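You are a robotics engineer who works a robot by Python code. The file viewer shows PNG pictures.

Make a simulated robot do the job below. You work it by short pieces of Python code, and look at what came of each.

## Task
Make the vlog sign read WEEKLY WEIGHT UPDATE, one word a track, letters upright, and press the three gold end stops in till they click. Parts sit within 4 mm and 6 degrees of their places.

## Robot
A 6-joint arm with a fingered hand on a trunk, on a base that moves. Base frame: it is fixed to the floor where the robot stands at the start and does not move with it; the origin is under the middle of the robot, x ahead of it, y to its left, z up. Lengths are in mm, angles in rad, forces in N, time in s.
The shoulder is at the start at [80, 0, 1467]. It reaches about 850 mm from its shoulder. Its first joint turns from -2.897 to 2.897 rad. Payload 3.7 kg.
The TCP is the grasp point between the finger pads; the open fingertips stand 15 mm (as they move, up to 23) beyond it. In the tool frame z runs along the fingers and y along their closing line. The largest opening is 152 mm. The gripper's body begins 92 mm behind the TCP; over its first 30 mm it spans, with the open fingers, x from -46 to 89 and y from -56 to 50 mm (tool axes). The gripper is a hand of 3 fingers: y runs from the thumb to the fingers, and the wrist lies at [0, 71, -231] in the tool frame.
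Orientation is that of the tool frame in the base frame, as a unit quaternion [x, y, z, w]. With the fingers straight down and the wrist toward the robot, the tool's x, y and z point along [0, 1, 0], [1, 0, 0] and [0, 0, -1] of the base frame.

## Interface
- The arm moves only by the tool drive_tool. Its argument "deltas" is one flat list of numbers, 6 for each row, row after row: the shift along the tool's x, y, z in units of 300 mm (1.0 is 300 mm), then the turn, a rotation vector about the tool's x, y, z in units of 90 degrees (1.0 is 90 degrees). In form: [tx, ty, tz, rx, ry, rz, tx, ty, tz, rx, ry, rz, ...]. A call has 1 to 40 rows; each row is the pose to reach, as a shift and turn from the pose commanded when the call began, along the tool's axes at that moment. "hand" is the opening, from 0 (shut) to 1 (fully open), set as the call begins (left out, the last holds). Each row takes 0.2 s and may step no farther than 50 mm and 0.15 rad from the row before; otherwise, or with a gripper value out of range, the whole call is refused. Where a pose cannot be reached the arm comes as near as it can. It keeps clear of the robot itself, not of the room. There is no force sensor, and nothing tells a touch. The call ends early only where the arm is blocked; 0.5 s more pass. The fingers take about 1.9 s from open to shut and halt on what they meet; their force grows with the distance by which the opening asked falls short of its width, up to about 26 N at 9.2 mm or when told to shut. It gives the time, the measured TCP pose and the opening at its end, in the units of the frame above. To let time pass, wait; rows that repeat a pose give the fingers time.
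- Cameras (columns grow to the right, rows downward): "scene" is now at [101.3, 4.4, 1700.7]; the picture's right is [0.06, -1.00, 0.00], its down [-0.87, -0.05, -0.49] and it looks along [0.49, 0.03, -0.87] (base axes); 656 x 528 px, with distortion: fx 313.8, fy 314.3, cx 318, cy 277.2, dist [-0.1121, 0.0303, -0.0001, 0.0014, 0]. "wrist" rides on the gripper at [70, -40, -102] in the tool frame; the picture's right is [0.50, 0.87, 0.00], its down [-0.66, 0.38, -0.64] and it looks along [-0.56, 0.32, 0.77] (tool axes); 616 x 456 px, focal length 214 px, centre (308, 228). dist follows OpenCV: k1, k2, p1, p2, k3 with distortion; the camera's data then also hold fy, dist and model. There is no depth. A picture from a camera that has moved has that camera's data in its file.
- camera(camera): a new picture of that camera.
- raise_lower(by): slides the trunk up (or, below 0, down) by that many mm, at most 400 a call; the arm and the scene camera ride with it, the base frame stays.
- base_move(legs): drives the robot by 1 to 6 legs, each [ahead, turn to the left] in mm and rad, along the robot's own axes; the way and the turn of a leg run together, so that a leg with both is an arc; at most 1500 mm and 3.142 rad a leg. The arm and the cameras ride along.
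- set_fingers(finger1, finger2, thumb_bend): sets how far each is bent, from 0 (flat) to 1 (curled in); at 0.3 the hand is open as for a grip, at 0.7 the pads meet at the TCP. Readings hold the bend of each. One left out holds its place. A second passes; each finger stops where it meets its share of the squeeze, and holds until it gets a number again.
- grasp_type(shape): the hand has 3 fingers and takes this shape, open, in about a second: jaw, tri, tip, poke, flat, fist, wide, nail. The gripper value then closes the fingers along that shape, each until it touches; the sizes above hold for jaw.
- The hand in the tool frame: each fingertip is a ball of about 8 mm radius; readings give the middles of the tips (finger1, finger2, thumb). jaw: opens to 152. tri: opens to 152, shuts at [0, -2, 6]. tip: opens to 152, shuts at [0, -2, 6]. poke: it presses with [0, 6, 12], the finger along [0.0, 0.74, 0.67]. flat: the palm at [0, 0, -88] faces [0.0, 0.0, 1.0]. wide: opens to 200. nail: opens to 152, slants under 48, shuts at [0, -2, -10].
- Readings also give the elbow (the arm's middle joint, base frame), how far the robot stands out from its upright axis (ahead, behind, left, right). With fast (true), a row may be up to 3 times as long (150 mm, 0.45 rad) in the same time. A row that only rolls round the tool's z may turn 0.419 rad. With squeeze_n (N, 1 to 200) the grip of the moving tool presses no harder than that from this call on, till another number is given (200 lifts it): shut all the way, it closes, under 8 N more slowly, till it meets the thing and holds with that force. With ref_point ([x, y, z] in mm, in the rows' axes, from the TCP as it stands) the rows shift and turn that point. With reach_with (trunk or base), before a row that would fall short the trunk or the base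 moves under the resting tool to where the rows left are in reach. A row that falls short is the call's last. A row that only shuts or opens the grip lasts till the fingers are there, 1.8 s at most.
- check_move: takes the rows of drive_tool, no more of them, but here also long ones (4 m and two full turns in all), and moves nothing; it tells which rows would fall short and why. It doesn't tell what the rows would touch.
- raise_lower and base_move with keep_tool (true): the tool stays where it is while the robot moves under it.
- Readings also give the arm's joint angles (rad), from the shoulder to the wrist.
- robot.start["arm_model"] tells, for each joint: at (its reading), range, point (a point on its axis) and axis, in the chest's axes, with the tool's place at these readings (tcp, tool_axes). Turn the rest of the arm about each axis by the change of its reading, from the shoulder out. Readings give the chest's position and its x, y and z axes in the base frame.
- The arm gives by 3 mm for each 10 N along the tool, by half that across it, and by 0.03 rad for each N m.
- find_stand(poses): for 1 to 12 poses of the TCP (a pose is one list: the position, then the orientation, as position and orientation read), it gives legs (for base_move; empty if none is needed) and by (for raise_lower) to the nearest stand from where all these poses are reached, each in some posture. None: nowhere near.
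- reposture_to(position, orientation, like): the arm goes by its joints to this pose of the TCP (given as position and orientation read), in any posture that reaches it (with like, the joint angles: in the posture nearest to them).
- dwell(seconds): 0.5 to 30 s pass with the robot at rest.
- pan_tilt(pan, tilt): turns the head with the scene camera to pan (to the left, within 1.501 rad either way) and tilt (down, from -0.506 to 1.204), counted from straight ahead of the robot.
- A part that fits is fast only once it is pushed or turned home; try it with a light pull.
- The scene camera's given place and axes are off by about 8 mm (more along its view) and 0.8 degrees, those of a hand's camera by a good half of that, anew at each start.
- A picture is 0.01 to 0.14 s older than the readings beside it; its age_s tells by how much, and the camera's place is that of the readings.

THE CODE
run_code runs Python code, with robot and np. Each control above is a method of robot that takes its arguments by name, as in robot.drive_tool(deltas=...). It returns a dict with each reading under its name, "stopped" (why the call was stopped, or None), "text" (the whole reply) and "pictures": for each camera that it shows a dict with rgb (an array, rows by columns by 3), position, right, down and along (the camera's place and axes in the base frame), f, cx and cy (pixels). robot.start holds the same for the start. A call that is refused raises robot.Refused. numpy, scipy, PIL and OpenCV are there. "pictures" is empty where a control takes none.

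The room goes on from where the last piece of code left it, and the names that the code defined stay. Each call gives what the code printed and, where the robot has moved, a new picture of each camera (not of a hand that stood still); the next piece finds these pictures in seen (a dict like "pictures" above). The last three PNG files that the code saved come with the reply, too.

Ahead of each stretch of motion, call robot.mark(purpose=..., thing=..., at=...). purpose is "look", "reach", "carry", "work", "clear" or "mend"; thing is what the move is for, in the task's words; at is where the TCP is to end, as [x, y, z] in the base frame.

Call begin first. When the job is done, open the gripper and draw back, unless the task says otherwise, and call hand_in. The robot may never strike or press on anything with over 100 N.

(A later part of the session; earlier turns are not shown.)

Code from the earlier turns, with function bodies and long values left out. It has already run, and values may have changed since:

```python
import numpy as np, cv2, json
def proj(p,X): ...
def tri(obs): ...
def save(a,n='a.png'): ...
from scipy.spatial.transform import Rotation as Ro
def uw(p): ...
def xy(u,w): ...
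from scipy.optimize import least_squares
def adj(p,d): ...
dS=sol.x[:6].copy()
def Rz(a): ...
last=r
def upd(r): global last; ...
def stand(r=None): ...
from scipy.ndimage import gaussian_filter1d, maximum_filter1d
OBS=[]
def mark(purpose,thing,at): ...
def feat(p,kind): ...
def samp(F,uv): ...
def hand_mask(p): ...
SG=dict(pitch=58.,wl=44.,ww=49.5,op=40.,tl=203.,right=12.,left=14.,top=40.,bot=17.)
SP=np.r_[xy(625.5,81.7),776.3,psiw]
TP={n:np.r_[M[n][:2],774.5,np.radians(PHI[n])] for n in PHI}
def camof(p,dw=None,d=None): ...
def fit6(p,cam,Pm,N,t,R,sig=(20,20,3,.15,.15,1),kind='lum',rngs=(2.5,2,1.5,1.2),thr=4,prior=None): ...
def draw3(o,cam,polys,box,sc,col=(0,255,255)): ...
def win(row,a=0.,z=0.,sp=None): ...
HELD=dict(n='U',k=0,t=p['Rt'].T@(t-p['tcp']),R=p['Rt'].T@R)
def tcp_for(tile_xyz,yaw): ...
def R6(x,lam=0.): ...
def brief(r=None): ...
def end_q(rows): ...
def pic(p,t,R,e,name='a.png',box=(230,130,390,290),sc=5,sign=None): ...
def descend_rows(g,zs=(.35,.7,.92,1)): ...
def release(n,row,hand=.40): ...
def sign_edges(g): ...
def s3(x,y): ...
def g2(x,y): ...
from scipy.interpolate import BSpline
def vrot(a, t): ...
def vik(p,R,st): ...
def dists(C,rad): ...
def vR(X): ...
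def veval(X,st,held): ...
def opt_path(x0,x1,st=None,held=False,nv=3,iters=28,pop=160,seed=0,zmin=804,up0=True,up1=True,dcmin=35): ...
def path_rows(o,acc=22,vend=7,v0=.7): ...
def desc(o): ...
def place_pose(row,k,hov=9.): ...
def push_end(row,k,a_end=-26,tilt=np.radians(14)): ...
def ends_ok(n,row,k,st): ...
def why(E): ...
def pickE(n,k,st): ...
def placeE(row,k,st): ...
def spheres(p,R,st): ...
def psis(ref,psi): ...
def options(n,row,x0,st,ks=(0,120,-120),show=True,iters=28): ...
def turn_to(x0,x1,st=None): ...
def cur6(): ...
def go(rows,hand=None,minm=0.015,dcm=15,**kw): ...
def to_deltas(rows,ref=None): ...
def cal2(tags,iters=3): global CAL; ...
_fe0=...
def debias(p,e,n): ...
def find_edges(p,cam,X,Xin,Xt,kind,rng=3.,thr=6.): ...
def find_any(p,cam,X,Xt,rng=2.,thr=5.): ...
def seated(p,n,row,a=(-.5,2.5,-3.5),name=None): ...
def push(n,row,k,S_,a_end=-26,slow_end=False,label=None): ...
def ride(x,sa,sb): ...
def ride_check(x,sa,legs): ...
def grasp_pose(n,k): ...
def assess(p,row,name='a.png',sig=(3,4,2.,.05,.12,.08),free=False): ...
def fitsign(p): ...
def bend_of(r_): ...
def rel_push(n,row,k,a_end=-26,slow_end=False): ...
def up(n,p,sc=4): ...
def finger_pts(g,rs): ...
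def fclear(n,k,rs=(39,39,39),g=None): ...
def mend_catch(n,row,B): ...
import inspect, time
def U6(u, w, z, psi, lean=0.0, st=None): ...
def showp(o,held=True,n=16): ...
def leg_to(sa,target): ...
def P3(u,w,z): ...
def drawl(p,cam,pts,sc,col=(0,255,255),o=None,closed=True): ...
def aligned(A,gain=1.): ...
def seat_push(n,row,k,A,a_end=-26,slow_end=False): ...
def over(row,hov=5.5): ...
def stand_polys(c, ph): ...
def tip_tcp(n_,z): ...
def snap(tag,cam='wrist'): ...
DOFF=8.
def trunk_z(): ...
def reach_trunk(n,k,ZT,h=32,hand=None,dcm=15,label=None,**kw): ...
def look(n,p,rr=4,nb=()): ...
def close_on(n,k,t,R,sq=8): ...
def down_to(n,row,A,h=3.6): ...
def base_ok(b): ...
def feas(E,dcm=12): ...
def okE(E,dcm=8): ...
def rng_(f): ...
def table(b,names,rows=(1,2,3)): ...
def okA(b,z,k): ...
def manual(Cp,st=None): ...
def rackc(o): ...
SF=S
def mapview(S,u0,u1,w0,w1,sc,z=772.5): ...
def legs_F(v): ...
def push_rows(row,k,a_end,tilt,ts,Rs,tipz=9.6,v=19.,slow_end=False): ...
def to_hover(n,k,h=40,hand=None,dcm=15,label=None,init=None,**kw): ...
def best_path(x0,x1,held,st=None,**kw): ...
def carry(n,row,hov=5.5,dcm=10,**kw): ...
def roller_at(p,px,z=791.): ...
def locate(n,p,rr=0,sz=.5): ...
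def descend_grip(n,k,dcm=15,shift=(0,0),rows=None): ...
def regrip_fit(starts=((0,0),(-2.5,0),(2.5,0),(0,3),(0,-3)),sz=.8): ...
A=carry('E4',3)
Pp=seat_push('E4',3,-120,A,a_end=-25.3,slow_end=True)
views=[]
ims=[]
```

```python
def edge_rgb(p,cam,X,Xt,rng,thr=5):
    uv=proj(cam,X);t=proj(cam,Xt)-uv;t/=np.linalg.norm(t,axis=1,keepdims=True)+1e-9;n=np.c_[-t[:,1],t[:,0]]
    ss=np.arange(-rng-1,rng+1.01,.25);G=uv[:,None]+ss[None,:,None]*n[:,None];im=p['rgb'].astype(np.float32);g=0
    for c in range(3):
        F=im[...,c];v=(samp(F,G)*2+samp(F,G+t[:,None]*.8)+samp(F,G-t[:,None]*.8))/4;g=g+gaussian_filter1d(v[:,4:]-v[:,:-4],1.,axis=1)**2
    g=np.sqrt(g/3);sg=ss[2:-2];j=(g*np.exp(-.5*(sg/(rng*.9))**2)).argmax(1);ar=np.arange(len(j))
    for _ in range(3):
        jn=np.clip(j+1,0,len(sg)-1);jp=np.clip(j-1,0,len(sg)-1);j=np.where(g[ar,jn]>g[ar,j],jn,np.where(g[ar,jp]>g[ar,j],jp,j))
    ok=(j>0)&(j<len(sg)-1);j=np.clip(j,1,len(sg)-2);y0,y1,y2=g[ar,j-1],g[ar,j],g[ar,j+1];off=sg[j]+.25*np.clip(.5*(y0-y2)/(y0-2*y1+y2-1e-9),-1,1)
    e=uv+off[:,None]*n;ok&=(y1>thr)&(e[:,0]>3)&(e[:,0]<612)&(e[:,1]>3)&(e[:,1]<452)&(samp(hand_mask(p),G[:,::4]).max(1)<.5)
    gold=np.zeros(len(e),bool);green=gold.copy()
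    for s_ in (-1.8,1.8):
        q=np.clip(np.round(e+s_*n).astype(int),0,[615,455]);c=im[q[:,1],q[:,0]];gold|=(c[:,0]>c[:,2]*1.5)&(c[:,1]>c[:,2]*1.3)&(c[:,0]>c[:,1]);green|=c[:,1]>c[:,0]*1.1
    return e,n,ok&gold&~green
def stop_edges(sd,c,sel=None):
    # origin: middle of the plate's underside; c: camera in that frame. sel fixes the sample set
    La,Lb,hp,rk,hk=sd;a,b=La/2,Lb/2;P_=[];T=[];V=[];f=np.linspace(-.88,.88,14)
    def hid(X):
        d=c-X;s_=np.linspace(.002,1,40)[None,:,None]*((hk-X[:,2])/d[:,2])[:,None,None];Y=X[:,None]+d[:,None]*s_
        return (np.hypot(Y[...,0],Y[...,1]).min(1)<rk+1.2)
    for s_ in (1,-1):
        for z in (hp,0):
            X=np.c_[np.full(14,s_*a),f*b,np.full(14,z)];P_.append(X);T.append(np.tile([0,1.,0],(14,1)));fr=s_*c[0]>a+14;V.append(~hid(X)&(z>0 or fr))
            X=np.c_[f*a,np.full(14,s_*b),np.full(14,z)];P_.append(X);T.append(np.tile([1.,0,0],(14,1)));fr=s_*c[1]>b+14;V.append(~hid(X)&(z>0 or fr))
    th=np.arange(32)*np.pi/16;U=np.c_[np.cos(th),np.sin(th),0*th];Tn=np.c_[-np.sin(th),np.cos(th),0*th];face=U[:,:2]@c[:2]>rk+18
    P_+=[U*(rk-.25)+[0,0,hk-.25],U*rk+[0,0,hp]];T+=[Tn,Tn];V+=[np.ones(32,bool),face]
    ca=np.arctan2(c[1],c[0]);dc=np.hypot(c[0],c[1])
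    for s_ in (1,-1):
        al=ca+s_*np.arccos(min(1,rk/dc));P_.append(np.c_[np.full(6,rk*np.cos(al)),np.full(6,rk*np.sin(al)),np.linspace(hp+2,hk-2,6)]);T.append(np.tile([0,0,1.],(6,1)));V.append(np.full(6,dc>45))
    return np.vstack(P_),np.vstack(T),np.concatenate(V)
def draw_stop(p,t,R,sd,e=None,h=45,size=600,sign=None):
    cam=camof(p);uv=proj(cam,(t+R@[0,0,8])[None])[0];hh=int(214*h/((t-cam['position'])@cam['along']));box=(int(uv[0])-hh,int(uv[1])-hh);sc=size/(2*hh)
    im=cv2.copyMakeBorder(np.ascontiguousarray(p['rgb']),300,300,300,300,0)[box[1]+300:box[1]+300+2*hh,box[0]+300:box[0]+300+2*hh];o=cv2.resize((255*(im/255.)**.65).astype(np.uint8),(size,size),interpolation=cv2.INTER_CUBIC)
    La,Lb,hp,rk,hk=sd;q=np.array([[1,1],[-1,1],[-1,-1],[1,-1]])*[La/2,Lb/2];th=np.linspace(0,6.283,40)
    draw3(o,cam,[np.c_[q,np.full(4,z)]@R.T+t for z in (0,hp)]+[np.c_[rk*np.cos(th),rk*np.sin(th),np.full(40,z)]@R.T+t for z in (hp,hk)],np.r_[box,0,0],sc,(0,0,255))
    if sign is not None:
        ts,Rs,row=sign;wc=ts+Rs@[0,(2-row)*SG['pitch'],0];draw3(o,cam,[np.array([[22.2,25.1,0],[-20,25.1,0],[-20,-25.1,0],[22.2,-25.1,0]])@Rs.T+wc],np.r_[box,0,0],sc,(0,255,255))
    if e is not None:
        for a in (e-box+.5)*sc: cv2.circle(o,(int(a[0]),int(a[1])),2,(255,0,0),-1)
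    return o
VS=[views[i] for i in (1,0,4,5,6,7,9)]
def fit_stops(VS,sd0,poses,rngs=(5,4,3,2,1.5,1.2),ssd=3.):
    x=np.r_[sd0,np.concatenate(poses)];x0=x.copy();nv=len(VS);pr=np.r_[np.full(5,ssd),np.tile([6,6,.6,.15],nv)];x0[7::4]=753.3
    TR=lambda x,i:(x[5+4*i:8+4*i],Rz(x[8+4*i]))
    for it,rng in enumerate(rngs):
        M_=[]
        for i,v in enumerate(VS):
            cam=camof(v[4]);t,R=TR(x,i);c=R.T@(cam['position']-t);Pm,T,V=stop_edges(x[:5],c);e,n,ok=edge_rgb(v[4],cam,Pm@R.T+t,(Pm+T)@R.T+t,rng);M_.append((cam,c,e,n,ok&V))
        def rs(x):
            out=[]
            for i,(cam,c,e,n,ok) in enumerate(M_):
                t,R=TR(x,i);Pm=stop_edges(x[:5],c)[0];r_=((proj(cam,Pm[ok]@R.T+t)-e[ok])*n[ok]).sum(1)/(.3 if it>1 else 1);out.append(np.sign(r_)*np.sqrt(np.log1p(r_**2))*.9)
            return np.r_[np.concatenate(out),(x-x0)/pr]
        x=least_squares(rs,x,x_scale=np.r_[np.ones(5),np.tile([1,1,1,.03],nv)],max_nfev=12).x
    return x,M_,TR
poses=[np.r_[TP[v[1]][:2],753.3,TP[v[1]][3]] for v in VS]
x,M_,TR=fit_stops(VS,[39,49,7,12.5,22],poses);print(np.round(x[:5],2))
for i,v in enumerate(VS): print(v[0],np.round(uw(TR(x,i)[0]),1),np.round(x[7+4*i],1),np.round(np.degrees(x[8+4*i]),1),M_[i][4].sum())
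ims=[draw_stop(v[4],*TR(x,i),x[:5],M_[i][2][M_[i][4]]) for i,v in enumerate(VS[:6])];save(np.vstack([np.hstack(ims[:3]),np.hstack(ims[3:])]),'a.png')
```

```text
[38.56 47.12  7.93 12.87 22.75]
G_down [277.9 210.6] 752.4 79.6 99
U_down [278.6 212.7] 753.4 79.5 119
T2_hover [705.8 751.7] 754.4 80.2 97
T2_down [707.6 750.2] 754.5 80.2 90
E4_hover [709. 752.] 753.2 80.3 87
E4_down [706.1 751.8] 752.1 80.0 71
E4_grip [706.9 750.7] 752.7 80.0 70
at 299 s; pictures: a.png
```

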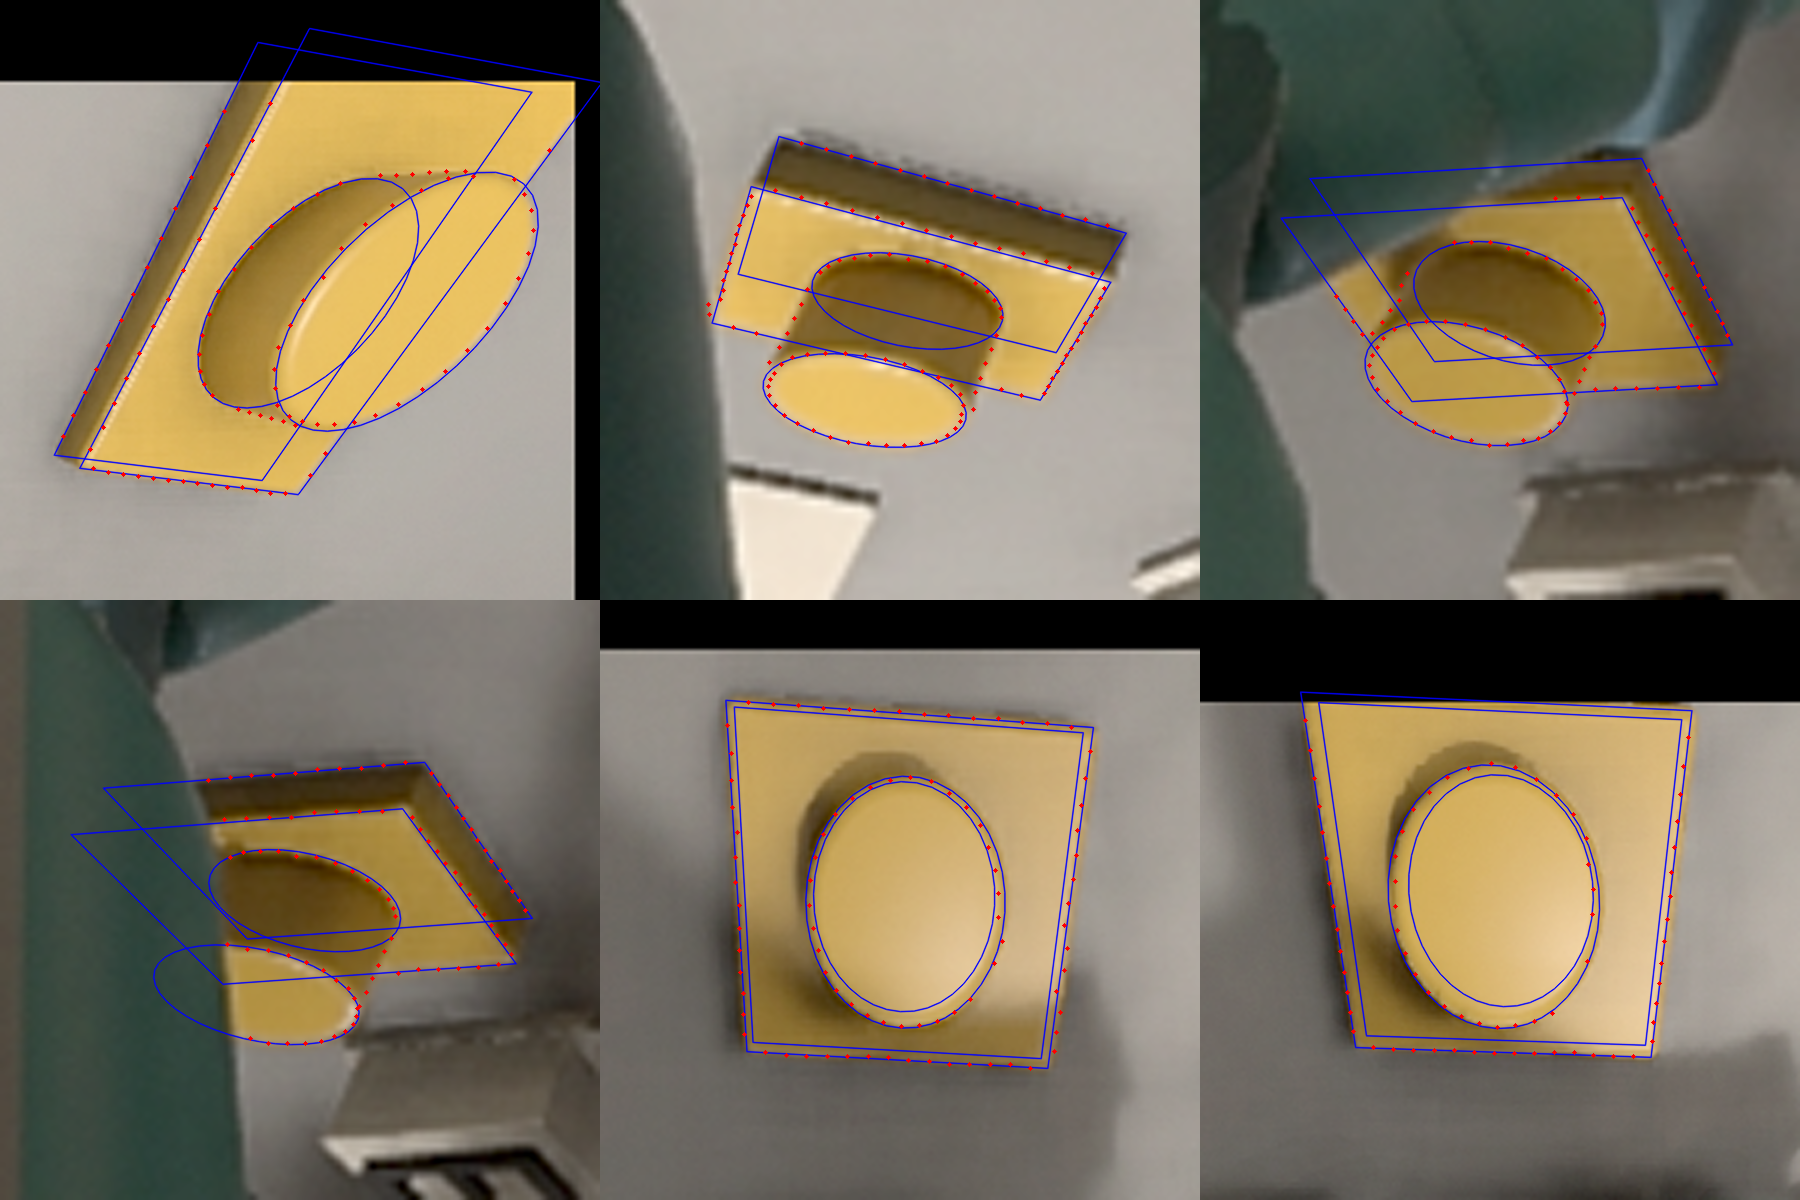

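```python
SD=x[:5].copy();ZTAB=753.3
for n,uv_,yw in (('st3',(707,751.3),80.1),('st1',(278.2,211.8),79.6)): TP[n]=np.r_[xy(*uv_),ZTAB,np.radians(yw)]
TP['st2'][2]=ZTAB
def fit_stop(p,t0,R0,sig=(5,5,.6,.003,.003,.15),rngs=(4,3,2,1.5,1.2),starts=((0,0,0),)):
    cam=camof(p);f=lambda x:(t0+R0@x[:3],R0@Ro.from_rotvec(x[3:]).as_matrix());out=[]
    for s0_ in starts:
        x=np.r_[s0_,0,0,0.]
        for it,rng in enumerate(rngs):
            t,R=f(x);Pm,T,V=stop_edges(SD,R.T@(cam['position']-t));e,n,ok=edge_rgb(p,cam,Pm@R.T+t,(Pm+T)@R.T+t,rng);ok&=V
            def rs(x):
                t,R=f(x);r_=((proj(cam,Pm[ok]@R.T+t)-e[ok])*n[ok]).sum(1)/(.3 if rng<2.5 else .8)
                return np.r_[np.sign(r_)*np.sqrt(np.log1p(r_**2))*.9,x/np.array(sig)]
            so=least_squares(rs,x,x_scale=[1,1,1,.03,.03,.03]);x=so.x
        t,R=f(x);r_=((proj(cam,Pm[ok]@R.T+t)-e[ok])*n[ok]).sum(1)
        out.append((t,R,dict(n=int(ok.sum()),inl=int((np.abs(r_)<.45).sum()),of=int(V.sum()),med=round(float(np.median(np.abs(r_))),2) if ok.any() else 9,sd=np.round(np.sqrt(np.diag(np.linalg.inv(so.jac.T@so.jac)))[:3],2).tolist()),e[ok]))
    return max(out,key=lambda o:o[2]['inl'])
S5=((0,0,0),(3,0,0),(-3,0,0),(0,3,0),(0,-3,0))
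def loc_stop(n,p,sz=.6):
    t,R,info,e=fit_stop(p,TP[n][:3].copy(),Rz(TP[n][3]),sig=(6,6,sz,.003,.003,.15),starts=S5);po=np.r_[t[:2],ZTAB,np.arctan2(R[1,0],R[0,0])]
    print('  ',n,np.round(uw(po),1),'z %.1f yaw %.1f'%(t[2],np.degrees(po[3])),'moved',np.round(po[:2]-TP[n][:2],1),info);TP[n]=po;return t,R,info,draw_stop(p,t,R,SD,e,size=800)
GZ=SD[4]+.7
_gp=grasp_pose
def grasp_pose(n,k):
    t=TP[n]
    if n[:2]=='st': return np.r_[t[:2],ZTAB+GZ,t[3]+np.radians(k)]
    return np.r_[t[:2]+DOFF*np.array([np.cos(t[3]),np.sin(t[3])]),t[2]+.5,t[3]+np.radians(k)]
print(fclear('st3',-120,(29,29,29)),why(pickE('st3',-120,stand())))
p=to_hover('st3',-120,h=36,hand=.28,label='gold end stop');t,R,info,o=loc_stop('st3',p);save(o,'a.png')
```

```text
[(np.float64(34.1), 'roller610,759'), (np.float64(49.4), 'roller631,694'), (np.float64(24.5), 'roller718,817')] #
T 20 pen 0.0 card 35 col 39 mq 0.06 D 574 tilt 24 turn -7
rows 23 D 565 mq 0.06 dq 0.25 card 35 | t 304.2  uwz [704.2 752.1] 816.5 psi -40.0 tilt 0.1 tips [[24.5, 13.3, 5.8], [-26.0, 15.1, 5.9], [-0.5, -30.0, 6.1]] chest [1116.3, -188.1, 1428.8]
   miss [-2.9 -0.3  3.7] [-0.05  0.1  -0.15]
   st3 [706.1 753.3] z 754.9 yaw 80.2 moved [-1.2 -1.8] {'n': 97, 'inl': 70, 'of': 119, 'med': 0.22, 'sd': [0.15, 0.06, 0.28]}
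at 304 s; pictures: scene, wrist, a.png
```

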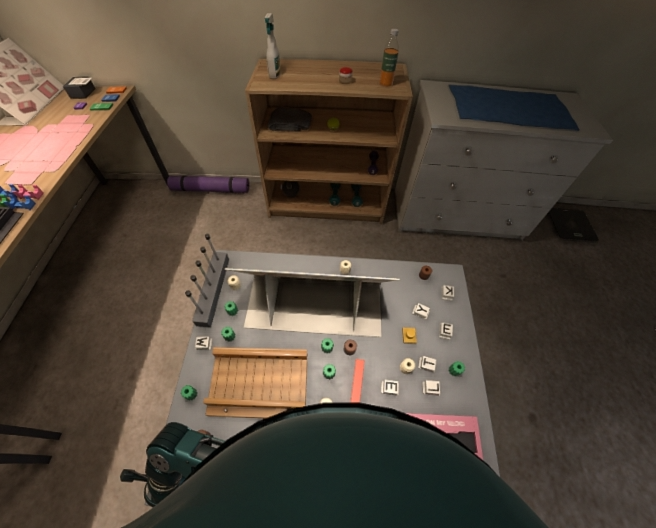

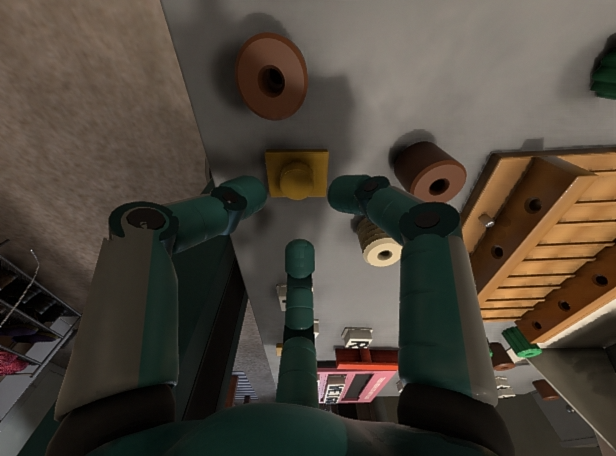

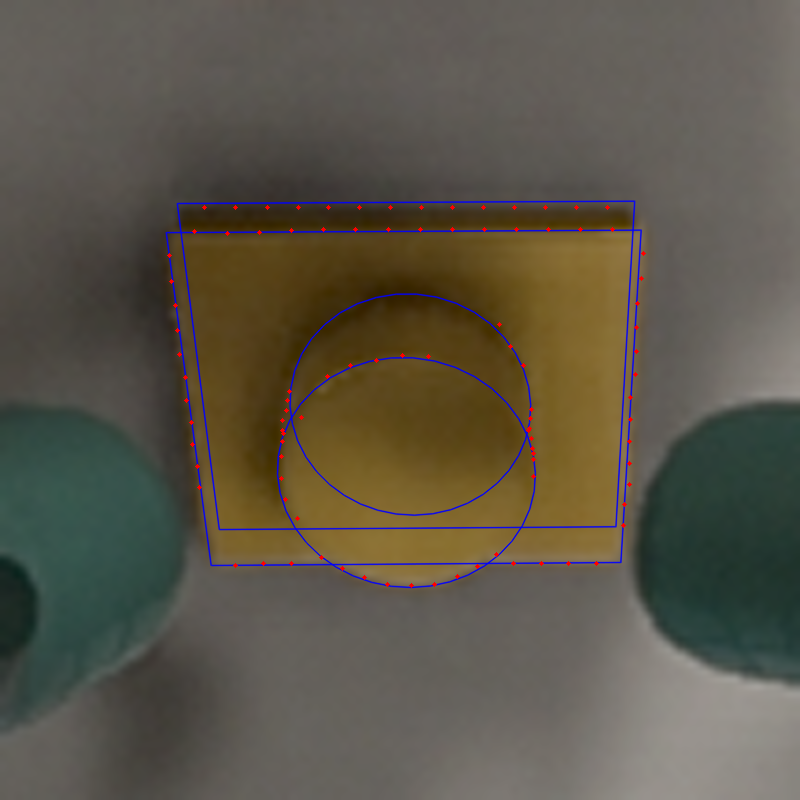

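```python
def stop_grip(n,k,rows=None,dz=0.,dcm=15):
    g=grasp_pose(n,k);g[2]+=dz
    if rows is not False: go(descend_rows(g,(.25,.62,.9,1)) if rows is None else rows,dcm=dcm)
    p=snap(n+'_down');t,R,info,o1=loc_stop(n,p,1.5);tt=p['Rt'].T@(t-p['tcp']);print('   in hand',np.round(tt-[0,0,GZ],1))
    err=tt-[0,0,GZ]
    if not(np.abs(err[:2]).max()<5 and abs(err[2])<4 and info['inl']>35): save(o1);raise RuntimeError('check the grasp')
    fix=err*np.array([np.hypot(*err[:2])>1.5]*2+[abs(err[2])>1.2])
    upd(robot.drive_tool(deltas=([float(v) for v in fix/300]+[0.]*3)*(4 if fix.any() else 1),hand=float((17.5-8)/76),squeeze_n=12));brief()
    p=snap(n+'_grip');t2,R2,info,e=fit_stop(p,t,R,sig=(3,3,1,.02,.02,.08),rngs=(3,2,1.5,1.2),starts=((0,0,0),(1.5,0,0),(-1.5,0,0),(0,1.5,0),(0,-1.5,0)))
    HELD.update(n=n,k=k,t=p['Rt'].T@(t2-p['tcp']),R=p['Rt'].T@R2);rr=np.hypot(*np.array(last['fingertips'])[:,:2].T)
    print('held',np.round(HELD['t']-[0,0,GZ],2),np.round(np.degrees(Ro.from_matrix(R.T@R2).as_rotvec()),1),info,'r',rr.round(1))
    HELD['ok']=bool(rr.mean()<20.6 and rr.mean()>18 and info['inl']>30);save(np.hstack([o1,draw_stop(p,t2,R2,SD,e,size=800)]),'a.png')
stop_grip('st3',-120,dz=.7);print(HELD['ok'])
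```

```text
rows 4 D 504 mq 0.69 dq 0.07 card 126 | t 305.4  uwz [706.3 753.1] 777.8 psi -39.9 tilt 0.1 tips [[24.5, 13.3, 5.8], [-26.0, 15.1, 5.9], [-0.5, -30.0, 6.1]] chest [1116.4, -188.1, 1428.8]
   miss [0.2 0.2 0.3] [-0.1  -0.05 -0.18]
   st3 [706.5 752.7] z 755.7 yaw 80.8 moved [0.5 0.5] {'n': 81, 'inl': 59, 'of': 117, 'med': 0.23, 'sd': [0.17, 0.06, 0.23]}
   in hand [-0.4  0.  -1.4]
t 306.6  uwz [706.  753.3] 777.9 psi -40.0 tilt 0.1 tips [[15.0, 9.0, 5.2], [-14.9, 9.0, 5.2], [0.3, -20.0, 4.8]] chest [1116.4, -188.3, 1428.7]
held [-0.33 -1.35  0.12] [-0.5  2.5 -1.6] {'n': 38, 'inl': 35, 'of': 117, 'med': 0.14, 'sd': [0.23, 0.25, 0.31]} r [17.5 17.4 20. ]
True
at 307 s; pictures: scene, wrist, a.png
```

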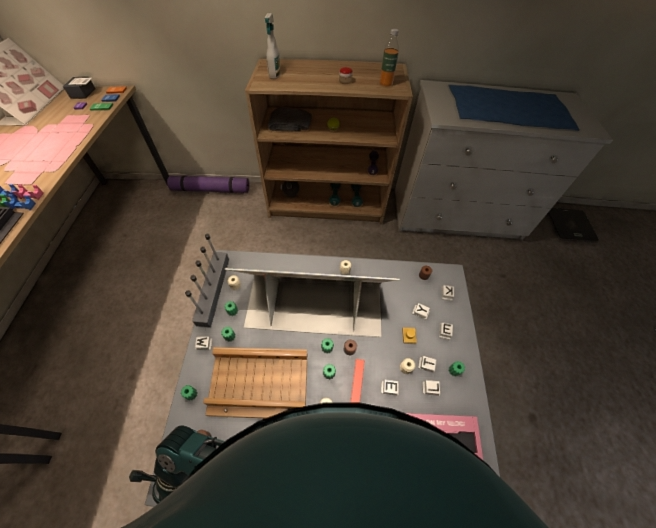

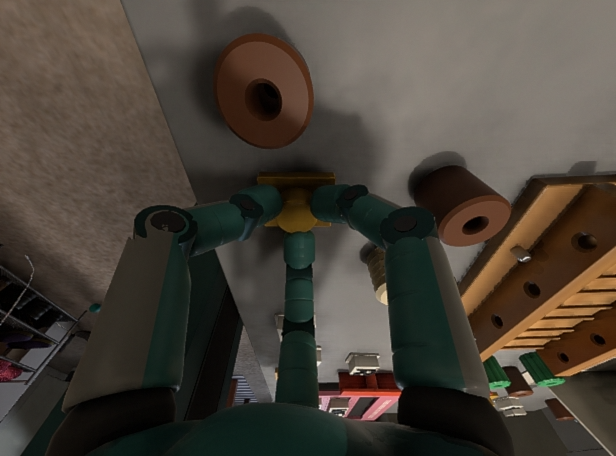

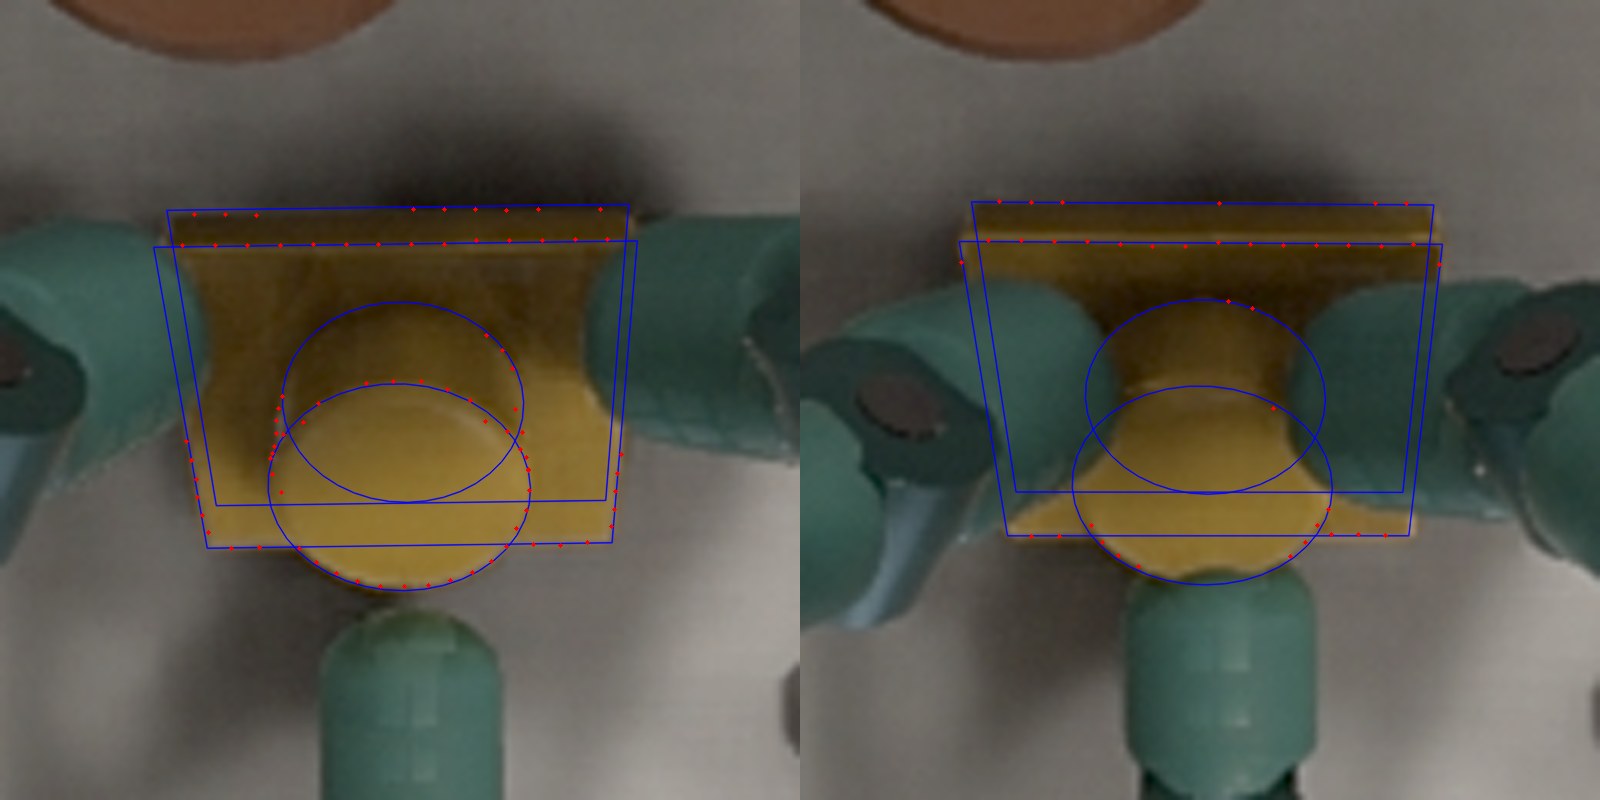

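```python
SD[:2]*=1.009;SD[3]*=1.005;SAIM=.7
HELD['R']=OBS[-1]['Rt'].T@Rz(np.arctan2(*(OBS[-1]['Rt']@HELD['R'])[[1,0],0]))
def assess_stop(p,row,sig=(2,2,.7,.025,.025,.05),at=None,name='b.png'):
    ts,Rs,i1=fitsign(p);wc=ts+Rs@[0,(2-row)*SG['pitch'],0]
    t0,R0=(p['tcp']+p['Rt']@HELD['t'],p['Rt']@HELD['R']) if at is None else (wc+Rs@at,Rs)
    t,R,i2,e=fit_stop(p,t0,R0,sig=sig,rngs=(3,2,1.5,1.2),starts=((0,0,0),(1.5,0,0),(-1.5,0,0),(0,1.2,0),(0,-1.2,0),(0,0,2),(0,0,-2)))
    off=Rs.T@(t-wc);rv=np.degrees(Ro.from_matrix(Rs.T@R).as_rotvec());tt=p['Rt'].T@(t-p['tcp'])
    print('  sign',np.round(Rz(SP[3]).T@(ts-SP[:3]),1),i1['n'],i1['med'],'| in tool',np.round(tt-[0,0,GZ],2),i2);print('  stop bottom rel window',np.round(off,2),'rot',np.round(rv,1),'tcp z over sign %.1f'%(p['tcp'][2]-ts[2]))
    o=draw_stop(p,t,R,SD,e,h=52,size=800,sign=(ts,Rs,row))
    if name: save(o,name)
    return dict(off=off,rv=rv,t=t,R=R,ts=ts,Rs=Rs,tt=tt,Rt=p['Rt'].T@R,i2=i2,o=o,wc=wc)
def over_stop(row,hov=6.): return tcp_for(win(row,SAIM,hov),SP[3])
def carry_stop(n,row,**kw):
    x0=cur6();g=turn_to(x0,over_stop(row));o=best_path(x0,g,True,zmin=810,**kw);assert o['pen']<10
    mark("carry","gold end stop",g-[0,0,13.5,0]);go(path_rows(o,vend=6),dcm=10);return assess_stop(snap(n+'_over'),row)
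A=carry_stop('st3',3)
```

```text
T 21 pen 0.0 card 38 col 39 mq 0.06 D 567 tilt 26 turn 0
rows 23 D 567 mq 0.06 dq 0.27 card 39 | t 311.7  uwz [681.8  78.4] 803.9 psi -39.7 tilt 0.2 tips [[14.9, 8.9, 5.0], [-14.8, 9.2, 5.5], [0.3, -18.3, 6.2]] chest [1116.4, -188.2, 1428.8]
   miss [-2.3  2.  -0.6] [ 0.15 -0.06  0.15]
  sign [ 1.2 -0.6 -0.8] 133 0.09 | in tool [ 0.85 -2.03  0.2 ] {'n': 7, 'inl': 7, 'of': 117, 'med': 0.02, 'sd': [0.4, 2.0, 0.69]}
  stop bottom rel window [-0.17  3.17  6.11] rot [-0.  -0.4  0.7] tcp z over sign 29.8
at 312 s; pictures: scene, wrist, b.png
```

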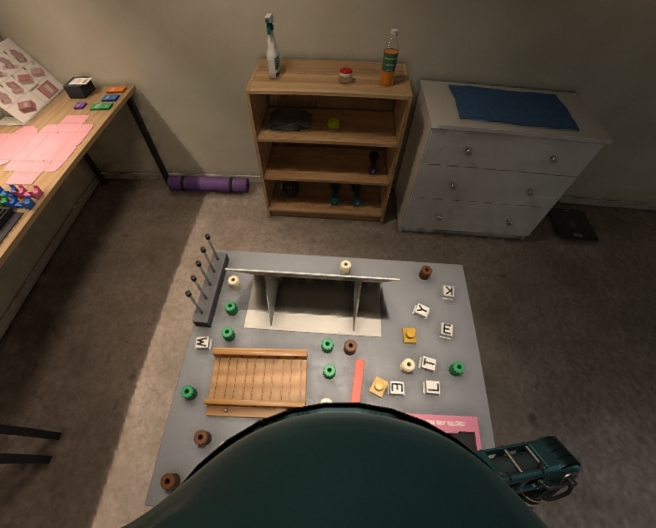

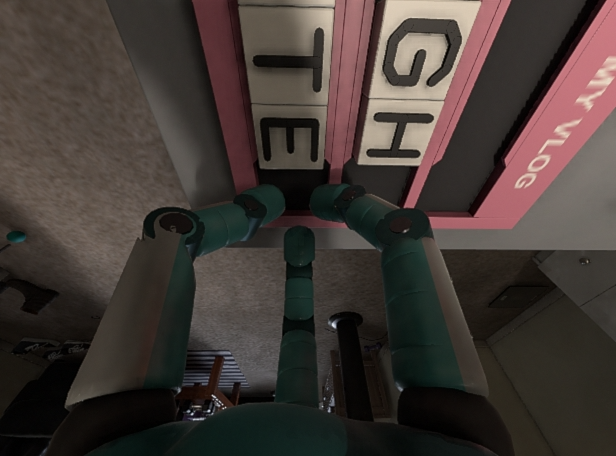

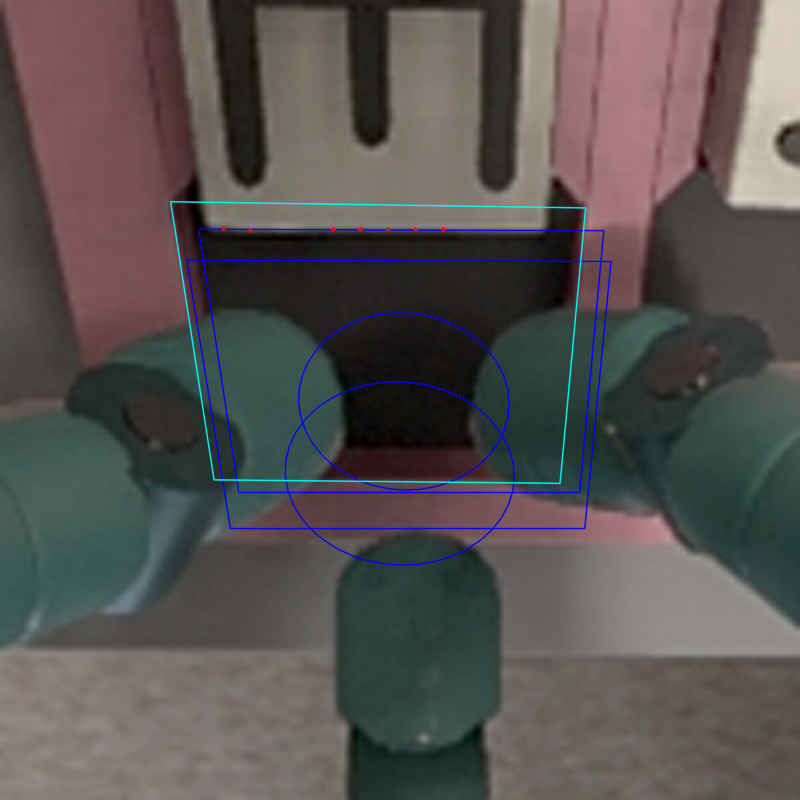

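```python
S=snap('sc','scene');cs=adj(S,dS)
a=mapview(S,300,560,100,500,3.5,z=772.5);b=mapview(S,300,560,100,500,3.5,z=790.)
save(np.vstack([a,b]),'a.png')
# bar top end corners in two scene pictures
im1=cv2.resize(SF['rgb'][295:335,95:190],None,fx=10,fy=10,interpolation=cv2.INTER_CUBIC);im2=cv2.resize(S['rgb'][355:395,330:425],None,fx=10,fy=10,interpolation=cv2.INTER_CUBIC)
save(np.vstack([im1,im2]),'b.png')
```

```text
at 312 s; pictures: a.png, b.png
```

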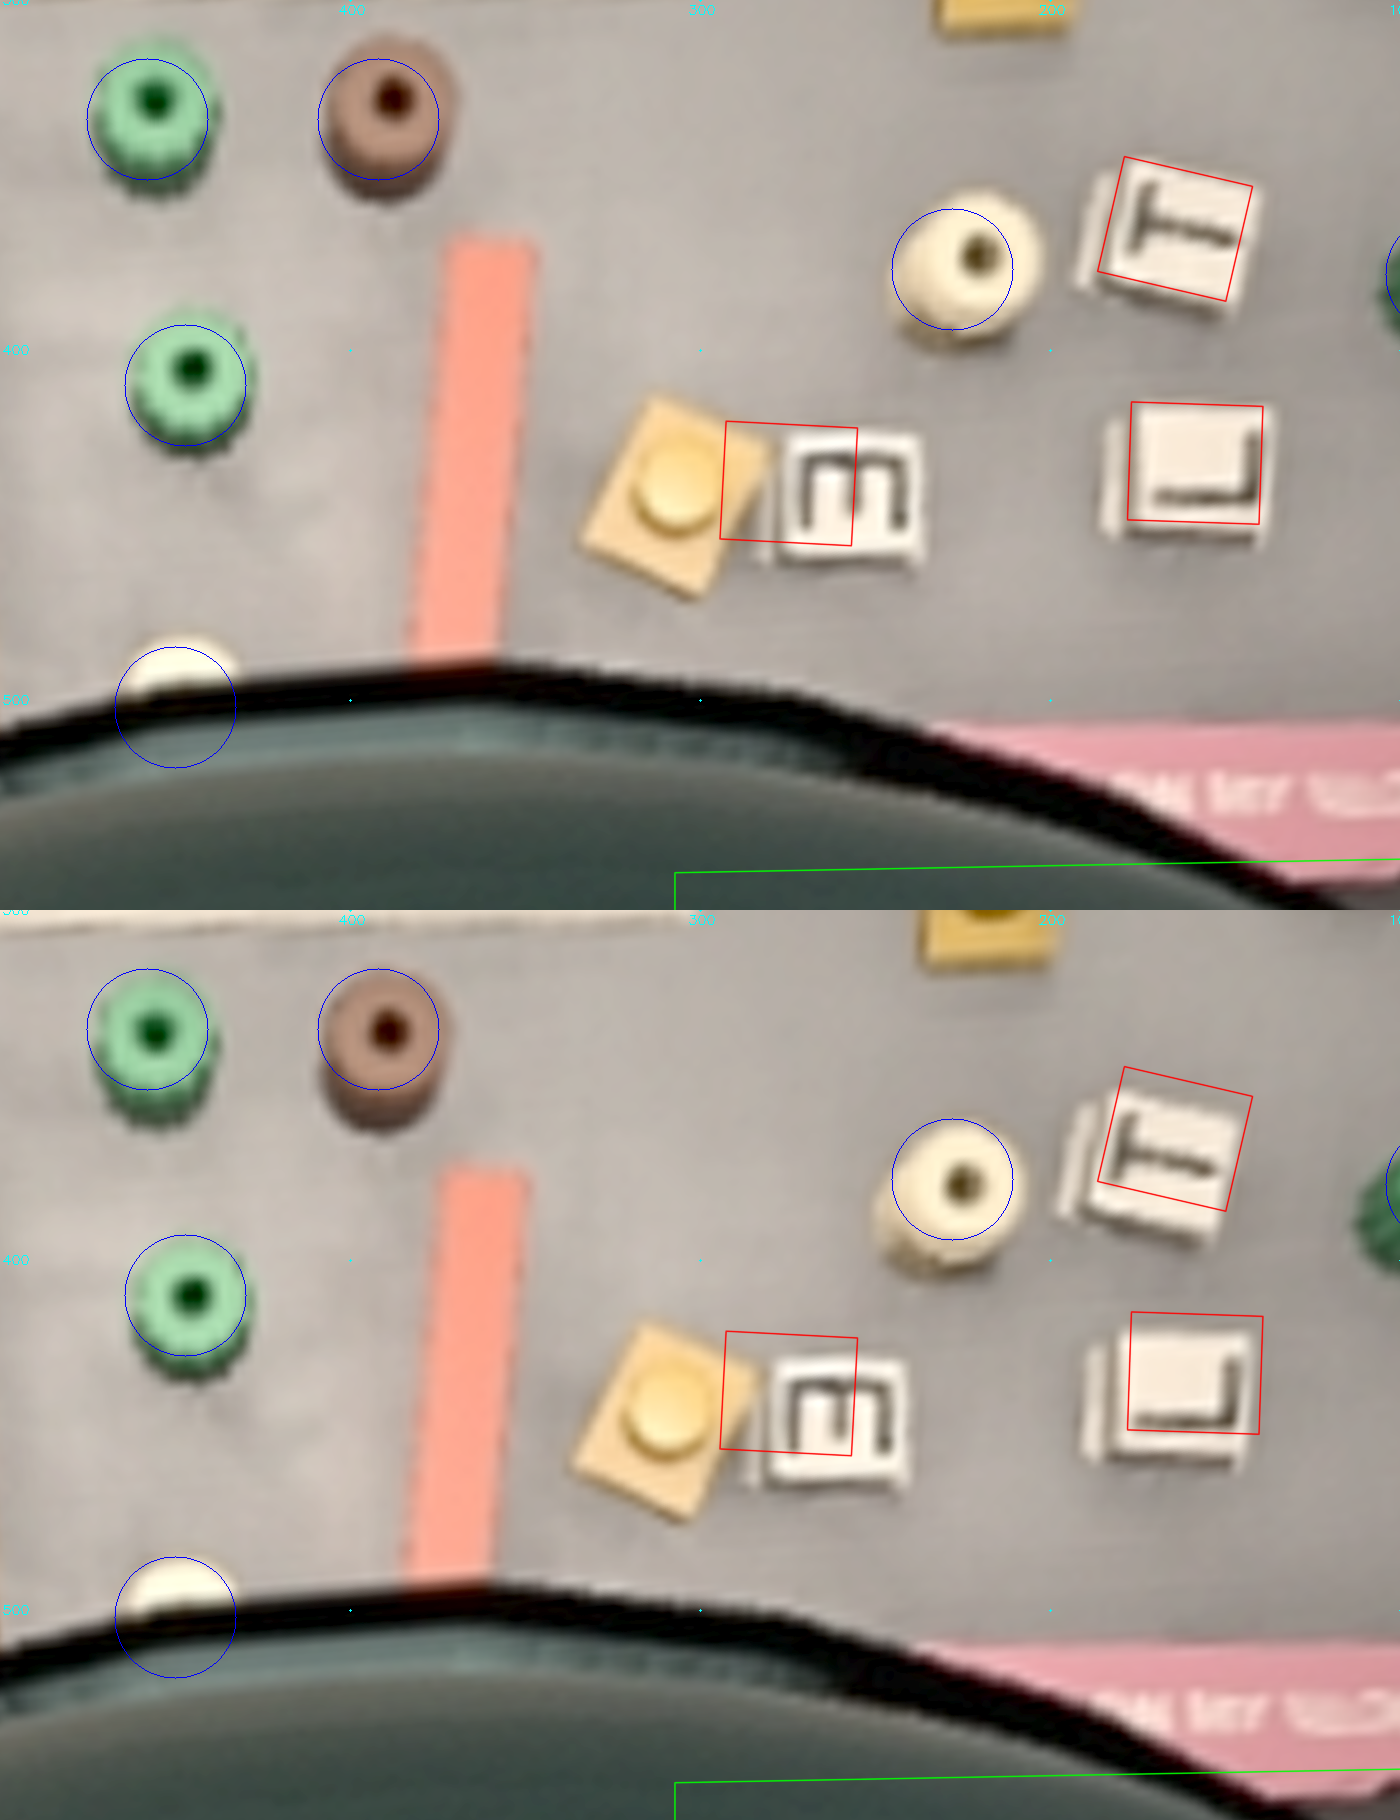

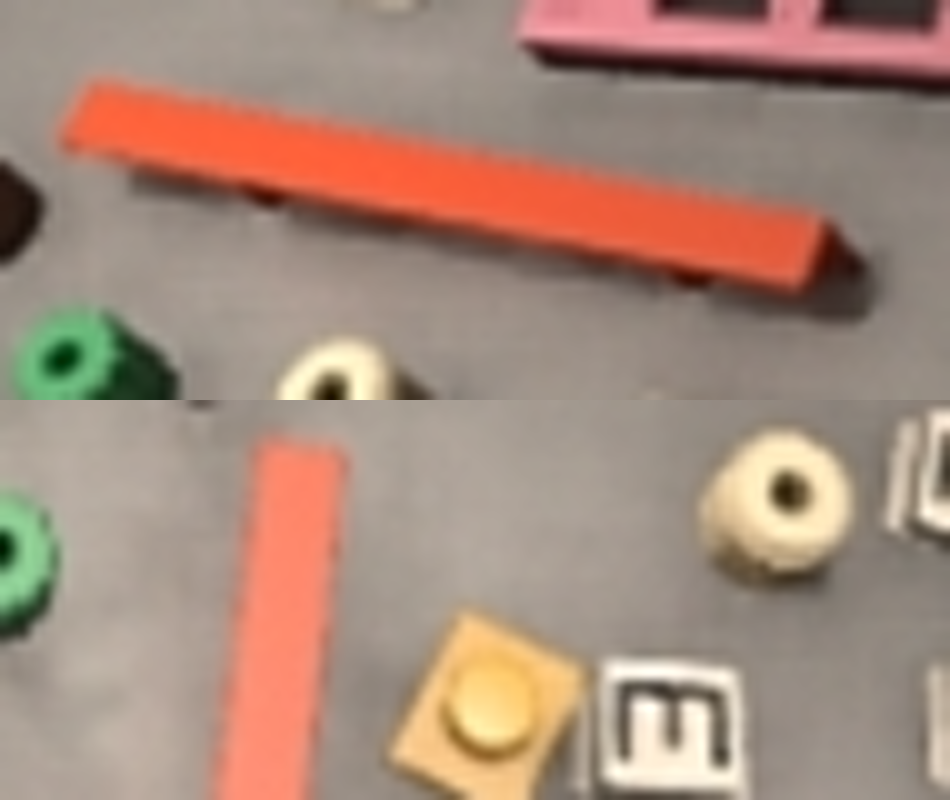

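```python
c1=adj(SF,dS)
for a,b in (((62,148),(257,440-400)),((97,76),(348,450-400))):
    X=tri([(c1,np.array(a)/10+[95,295]-.5),(cs,np.array(b)/10+[330,355]-.5)]);X=X[0] if isinstance(X,tuple) else X;print(np.round(uw(X),1),round(X[2],1))
x0=np.r_[grasp_pose('st3',-120),0,0];g=turn_to(x0,over_stop(3));o=best_path(x0,g,True,zmin=810)
X=BSpline(o['kn'],o['Cp'],2)(np.linspace(0,1,24))
for x in X[6:20]:
    R=R6(x);cn=np.array([x[:3]+R@(HELD['t']+HELD['R']@[sa*19.5,sb*24,0]) for sa in (1,-1) for sb in (1,-1)]);print(np.round(uw(x)),round(x[2]),'tilt',round(np.degrees(np.hypot(*x[4:]))),'lowest',round(cn[:,2].min()))
```

```text
[370.  374.9] 782.2
[371.5 349.1] 783.0
T 21 pen 0.0 card 39 col 39 mq 0.06 D 567 tilt 26 turn -1
[580. 635.] 877 tilt 12 lowest 847
[542. 599.] 874 tilt 15 lowest 843
[502. 558.] 867 tilt 18 lowest 835
[471. 515.] 859 tilt 20 lowest 826
[451. 471.] 854 tilt 22 lowest 820
[444. 425.] 850 tilt 24 lowest 815
[448. 377.] 848 tilt 26 lowest 813
[461. 330.] 847 tilt 26 lowest 811
[484. 284.] 846 tilt 26 lowest 811
[516. 239.] 845 tilt 24 lowest 811
[554. 197.] 845 tilt 22 lowest 811
[588. 162.] 844 tilt 19 lowest 811
[617. 134.] 842 tilt 15 lowest 811
[641. 113.] 840 tilt 11 lowest 811
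at 312 s; pictures: none, as the robot has not moved
```

```python
TP['st3']=np.r_[xy(436.5,309),ZTAB,np.radians(56.6)];TP['E1'][:2]=xy(440,259);GZ=SD[4]-1.0
st=stand();x0=cur6()
for yw in (56.6,236.6):
    TP['st3'][3]=np.radians(yw)
    for k in (0,120,-120):
        E=pickE('st3',k,st);g=turn_to(x0,grasp_pose('st3',k));pl=turn_to(g,np.r_[win(3,1,25),SP[3]+np.radians(k)])
        print(yw,k,why(E),E['D'].round(),E['mq'].round(2),E['col'].round(),'turns',np.round(np.degrees([g[3]-x0[3],pl[3]-g[3]])),[(float(a),b) for a,b in fclear('st3',k,(25,25,25))])
```

```text
56.6 0 # [515. 484.] [0.49 0.37] [103. 100.] turns [96. 23.] [(13.7, 'bar'), (26.6, 'E1'), (-4.9, 'E1')]
56.6 120 # [485. 452.] [0.9 0.8] [71. 63.] turns [-144.   23.] [(-4.9, 'E1'), (13.7, 'bar'), (26.6, 'E1')]
56.6 -120 j [554. 525.] [ 0.03 -0.13] [125. 121.] turns [-24.  23.] [(26.6, 'E1'), (-4.9, 'E1'), (13.7, 'bar')]
236.6 0 # [522. 492.] [0.38 0.26] [104. 101.] turns [-84. 203.] [(0.1, 'E1'), (17.5, 'E1'), (5.9, 'bar')]
236.6 120 j [550. 521.] [ 0.06 -0.09] [127. 122.] turns [  36. -157.] [(5.9, 'bar'), (0.1, 'E1'), (17.5, 'E1')]
236.6 -120 # [481. 448.] [0.64 0.56] [61. 52.] turns [ 156. -157.] [(17.5, 'E1'), (5.9, 'bar'), (0.1, 'E1')]
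at 312 s; pictures: none, as the robot has not moved
```

```python
TP['st3'][3]=np.radians(236.6)
g=grasp_pose('st3',-120);x0=cur6();g=turn_to(x0,g+[0,0,34,0]);o=best_path(x0,g,False);assert o['pen']<8
mark("mend","gold end stop",g-[0,0,34,0]);go(path_rows(o),.225);p=snap('st3_hover')
t,R,info,o1=loc_stop('st3',p);t2,R2,e2,i2=locate('E1',p,rr=6);o2=pic(p,t2,R2,e2,None,box=(180,20,420,260),sc=800/240)
save(np.hstack([o1,o2[:800,:800]]),'a.png');print(fclear('st3',-120,(25,25,25)))
```

```text
T 20 pen 0.0 card 143 col 50 mq 0.14 D 568 tilt 0 turn 156
rows 23 D 558 mq 0.14 dq 0.12 card 143 | t 316.7  uwz [437.  310.2] 810.1 psi 116.6 tilt 0.0 tips [[22.1, 12.6, 6.7], [-22.1, 13.2, 6.8], [-0.4, -25.1, 5.5]] chest [1116.6, -188.1, 1428.8]
   miss [ 0.3 -1.2  1. ] [ 0.  0. -0.]
   st3 [437.2 309.2] z 754.2 yaw -124.6 moved [ 0.6 -0.3] {'n': 94, 'inl': 52, 'of': 119, 'med': 0.4, 'sd': [0.17, 0.07, 0.32]}
   E1 uw [439.5 259.4] yaw -11.2 z 772.5 moved [-0.5 -0.3] 2.5 57 75 0.17
[(np.float64(18.6), 'E1'), (np.float64(6.0), 'bar'), (np.float64(-1.3), 'E1')]
at 317 s; pictures: scene, wrist, a.png
```

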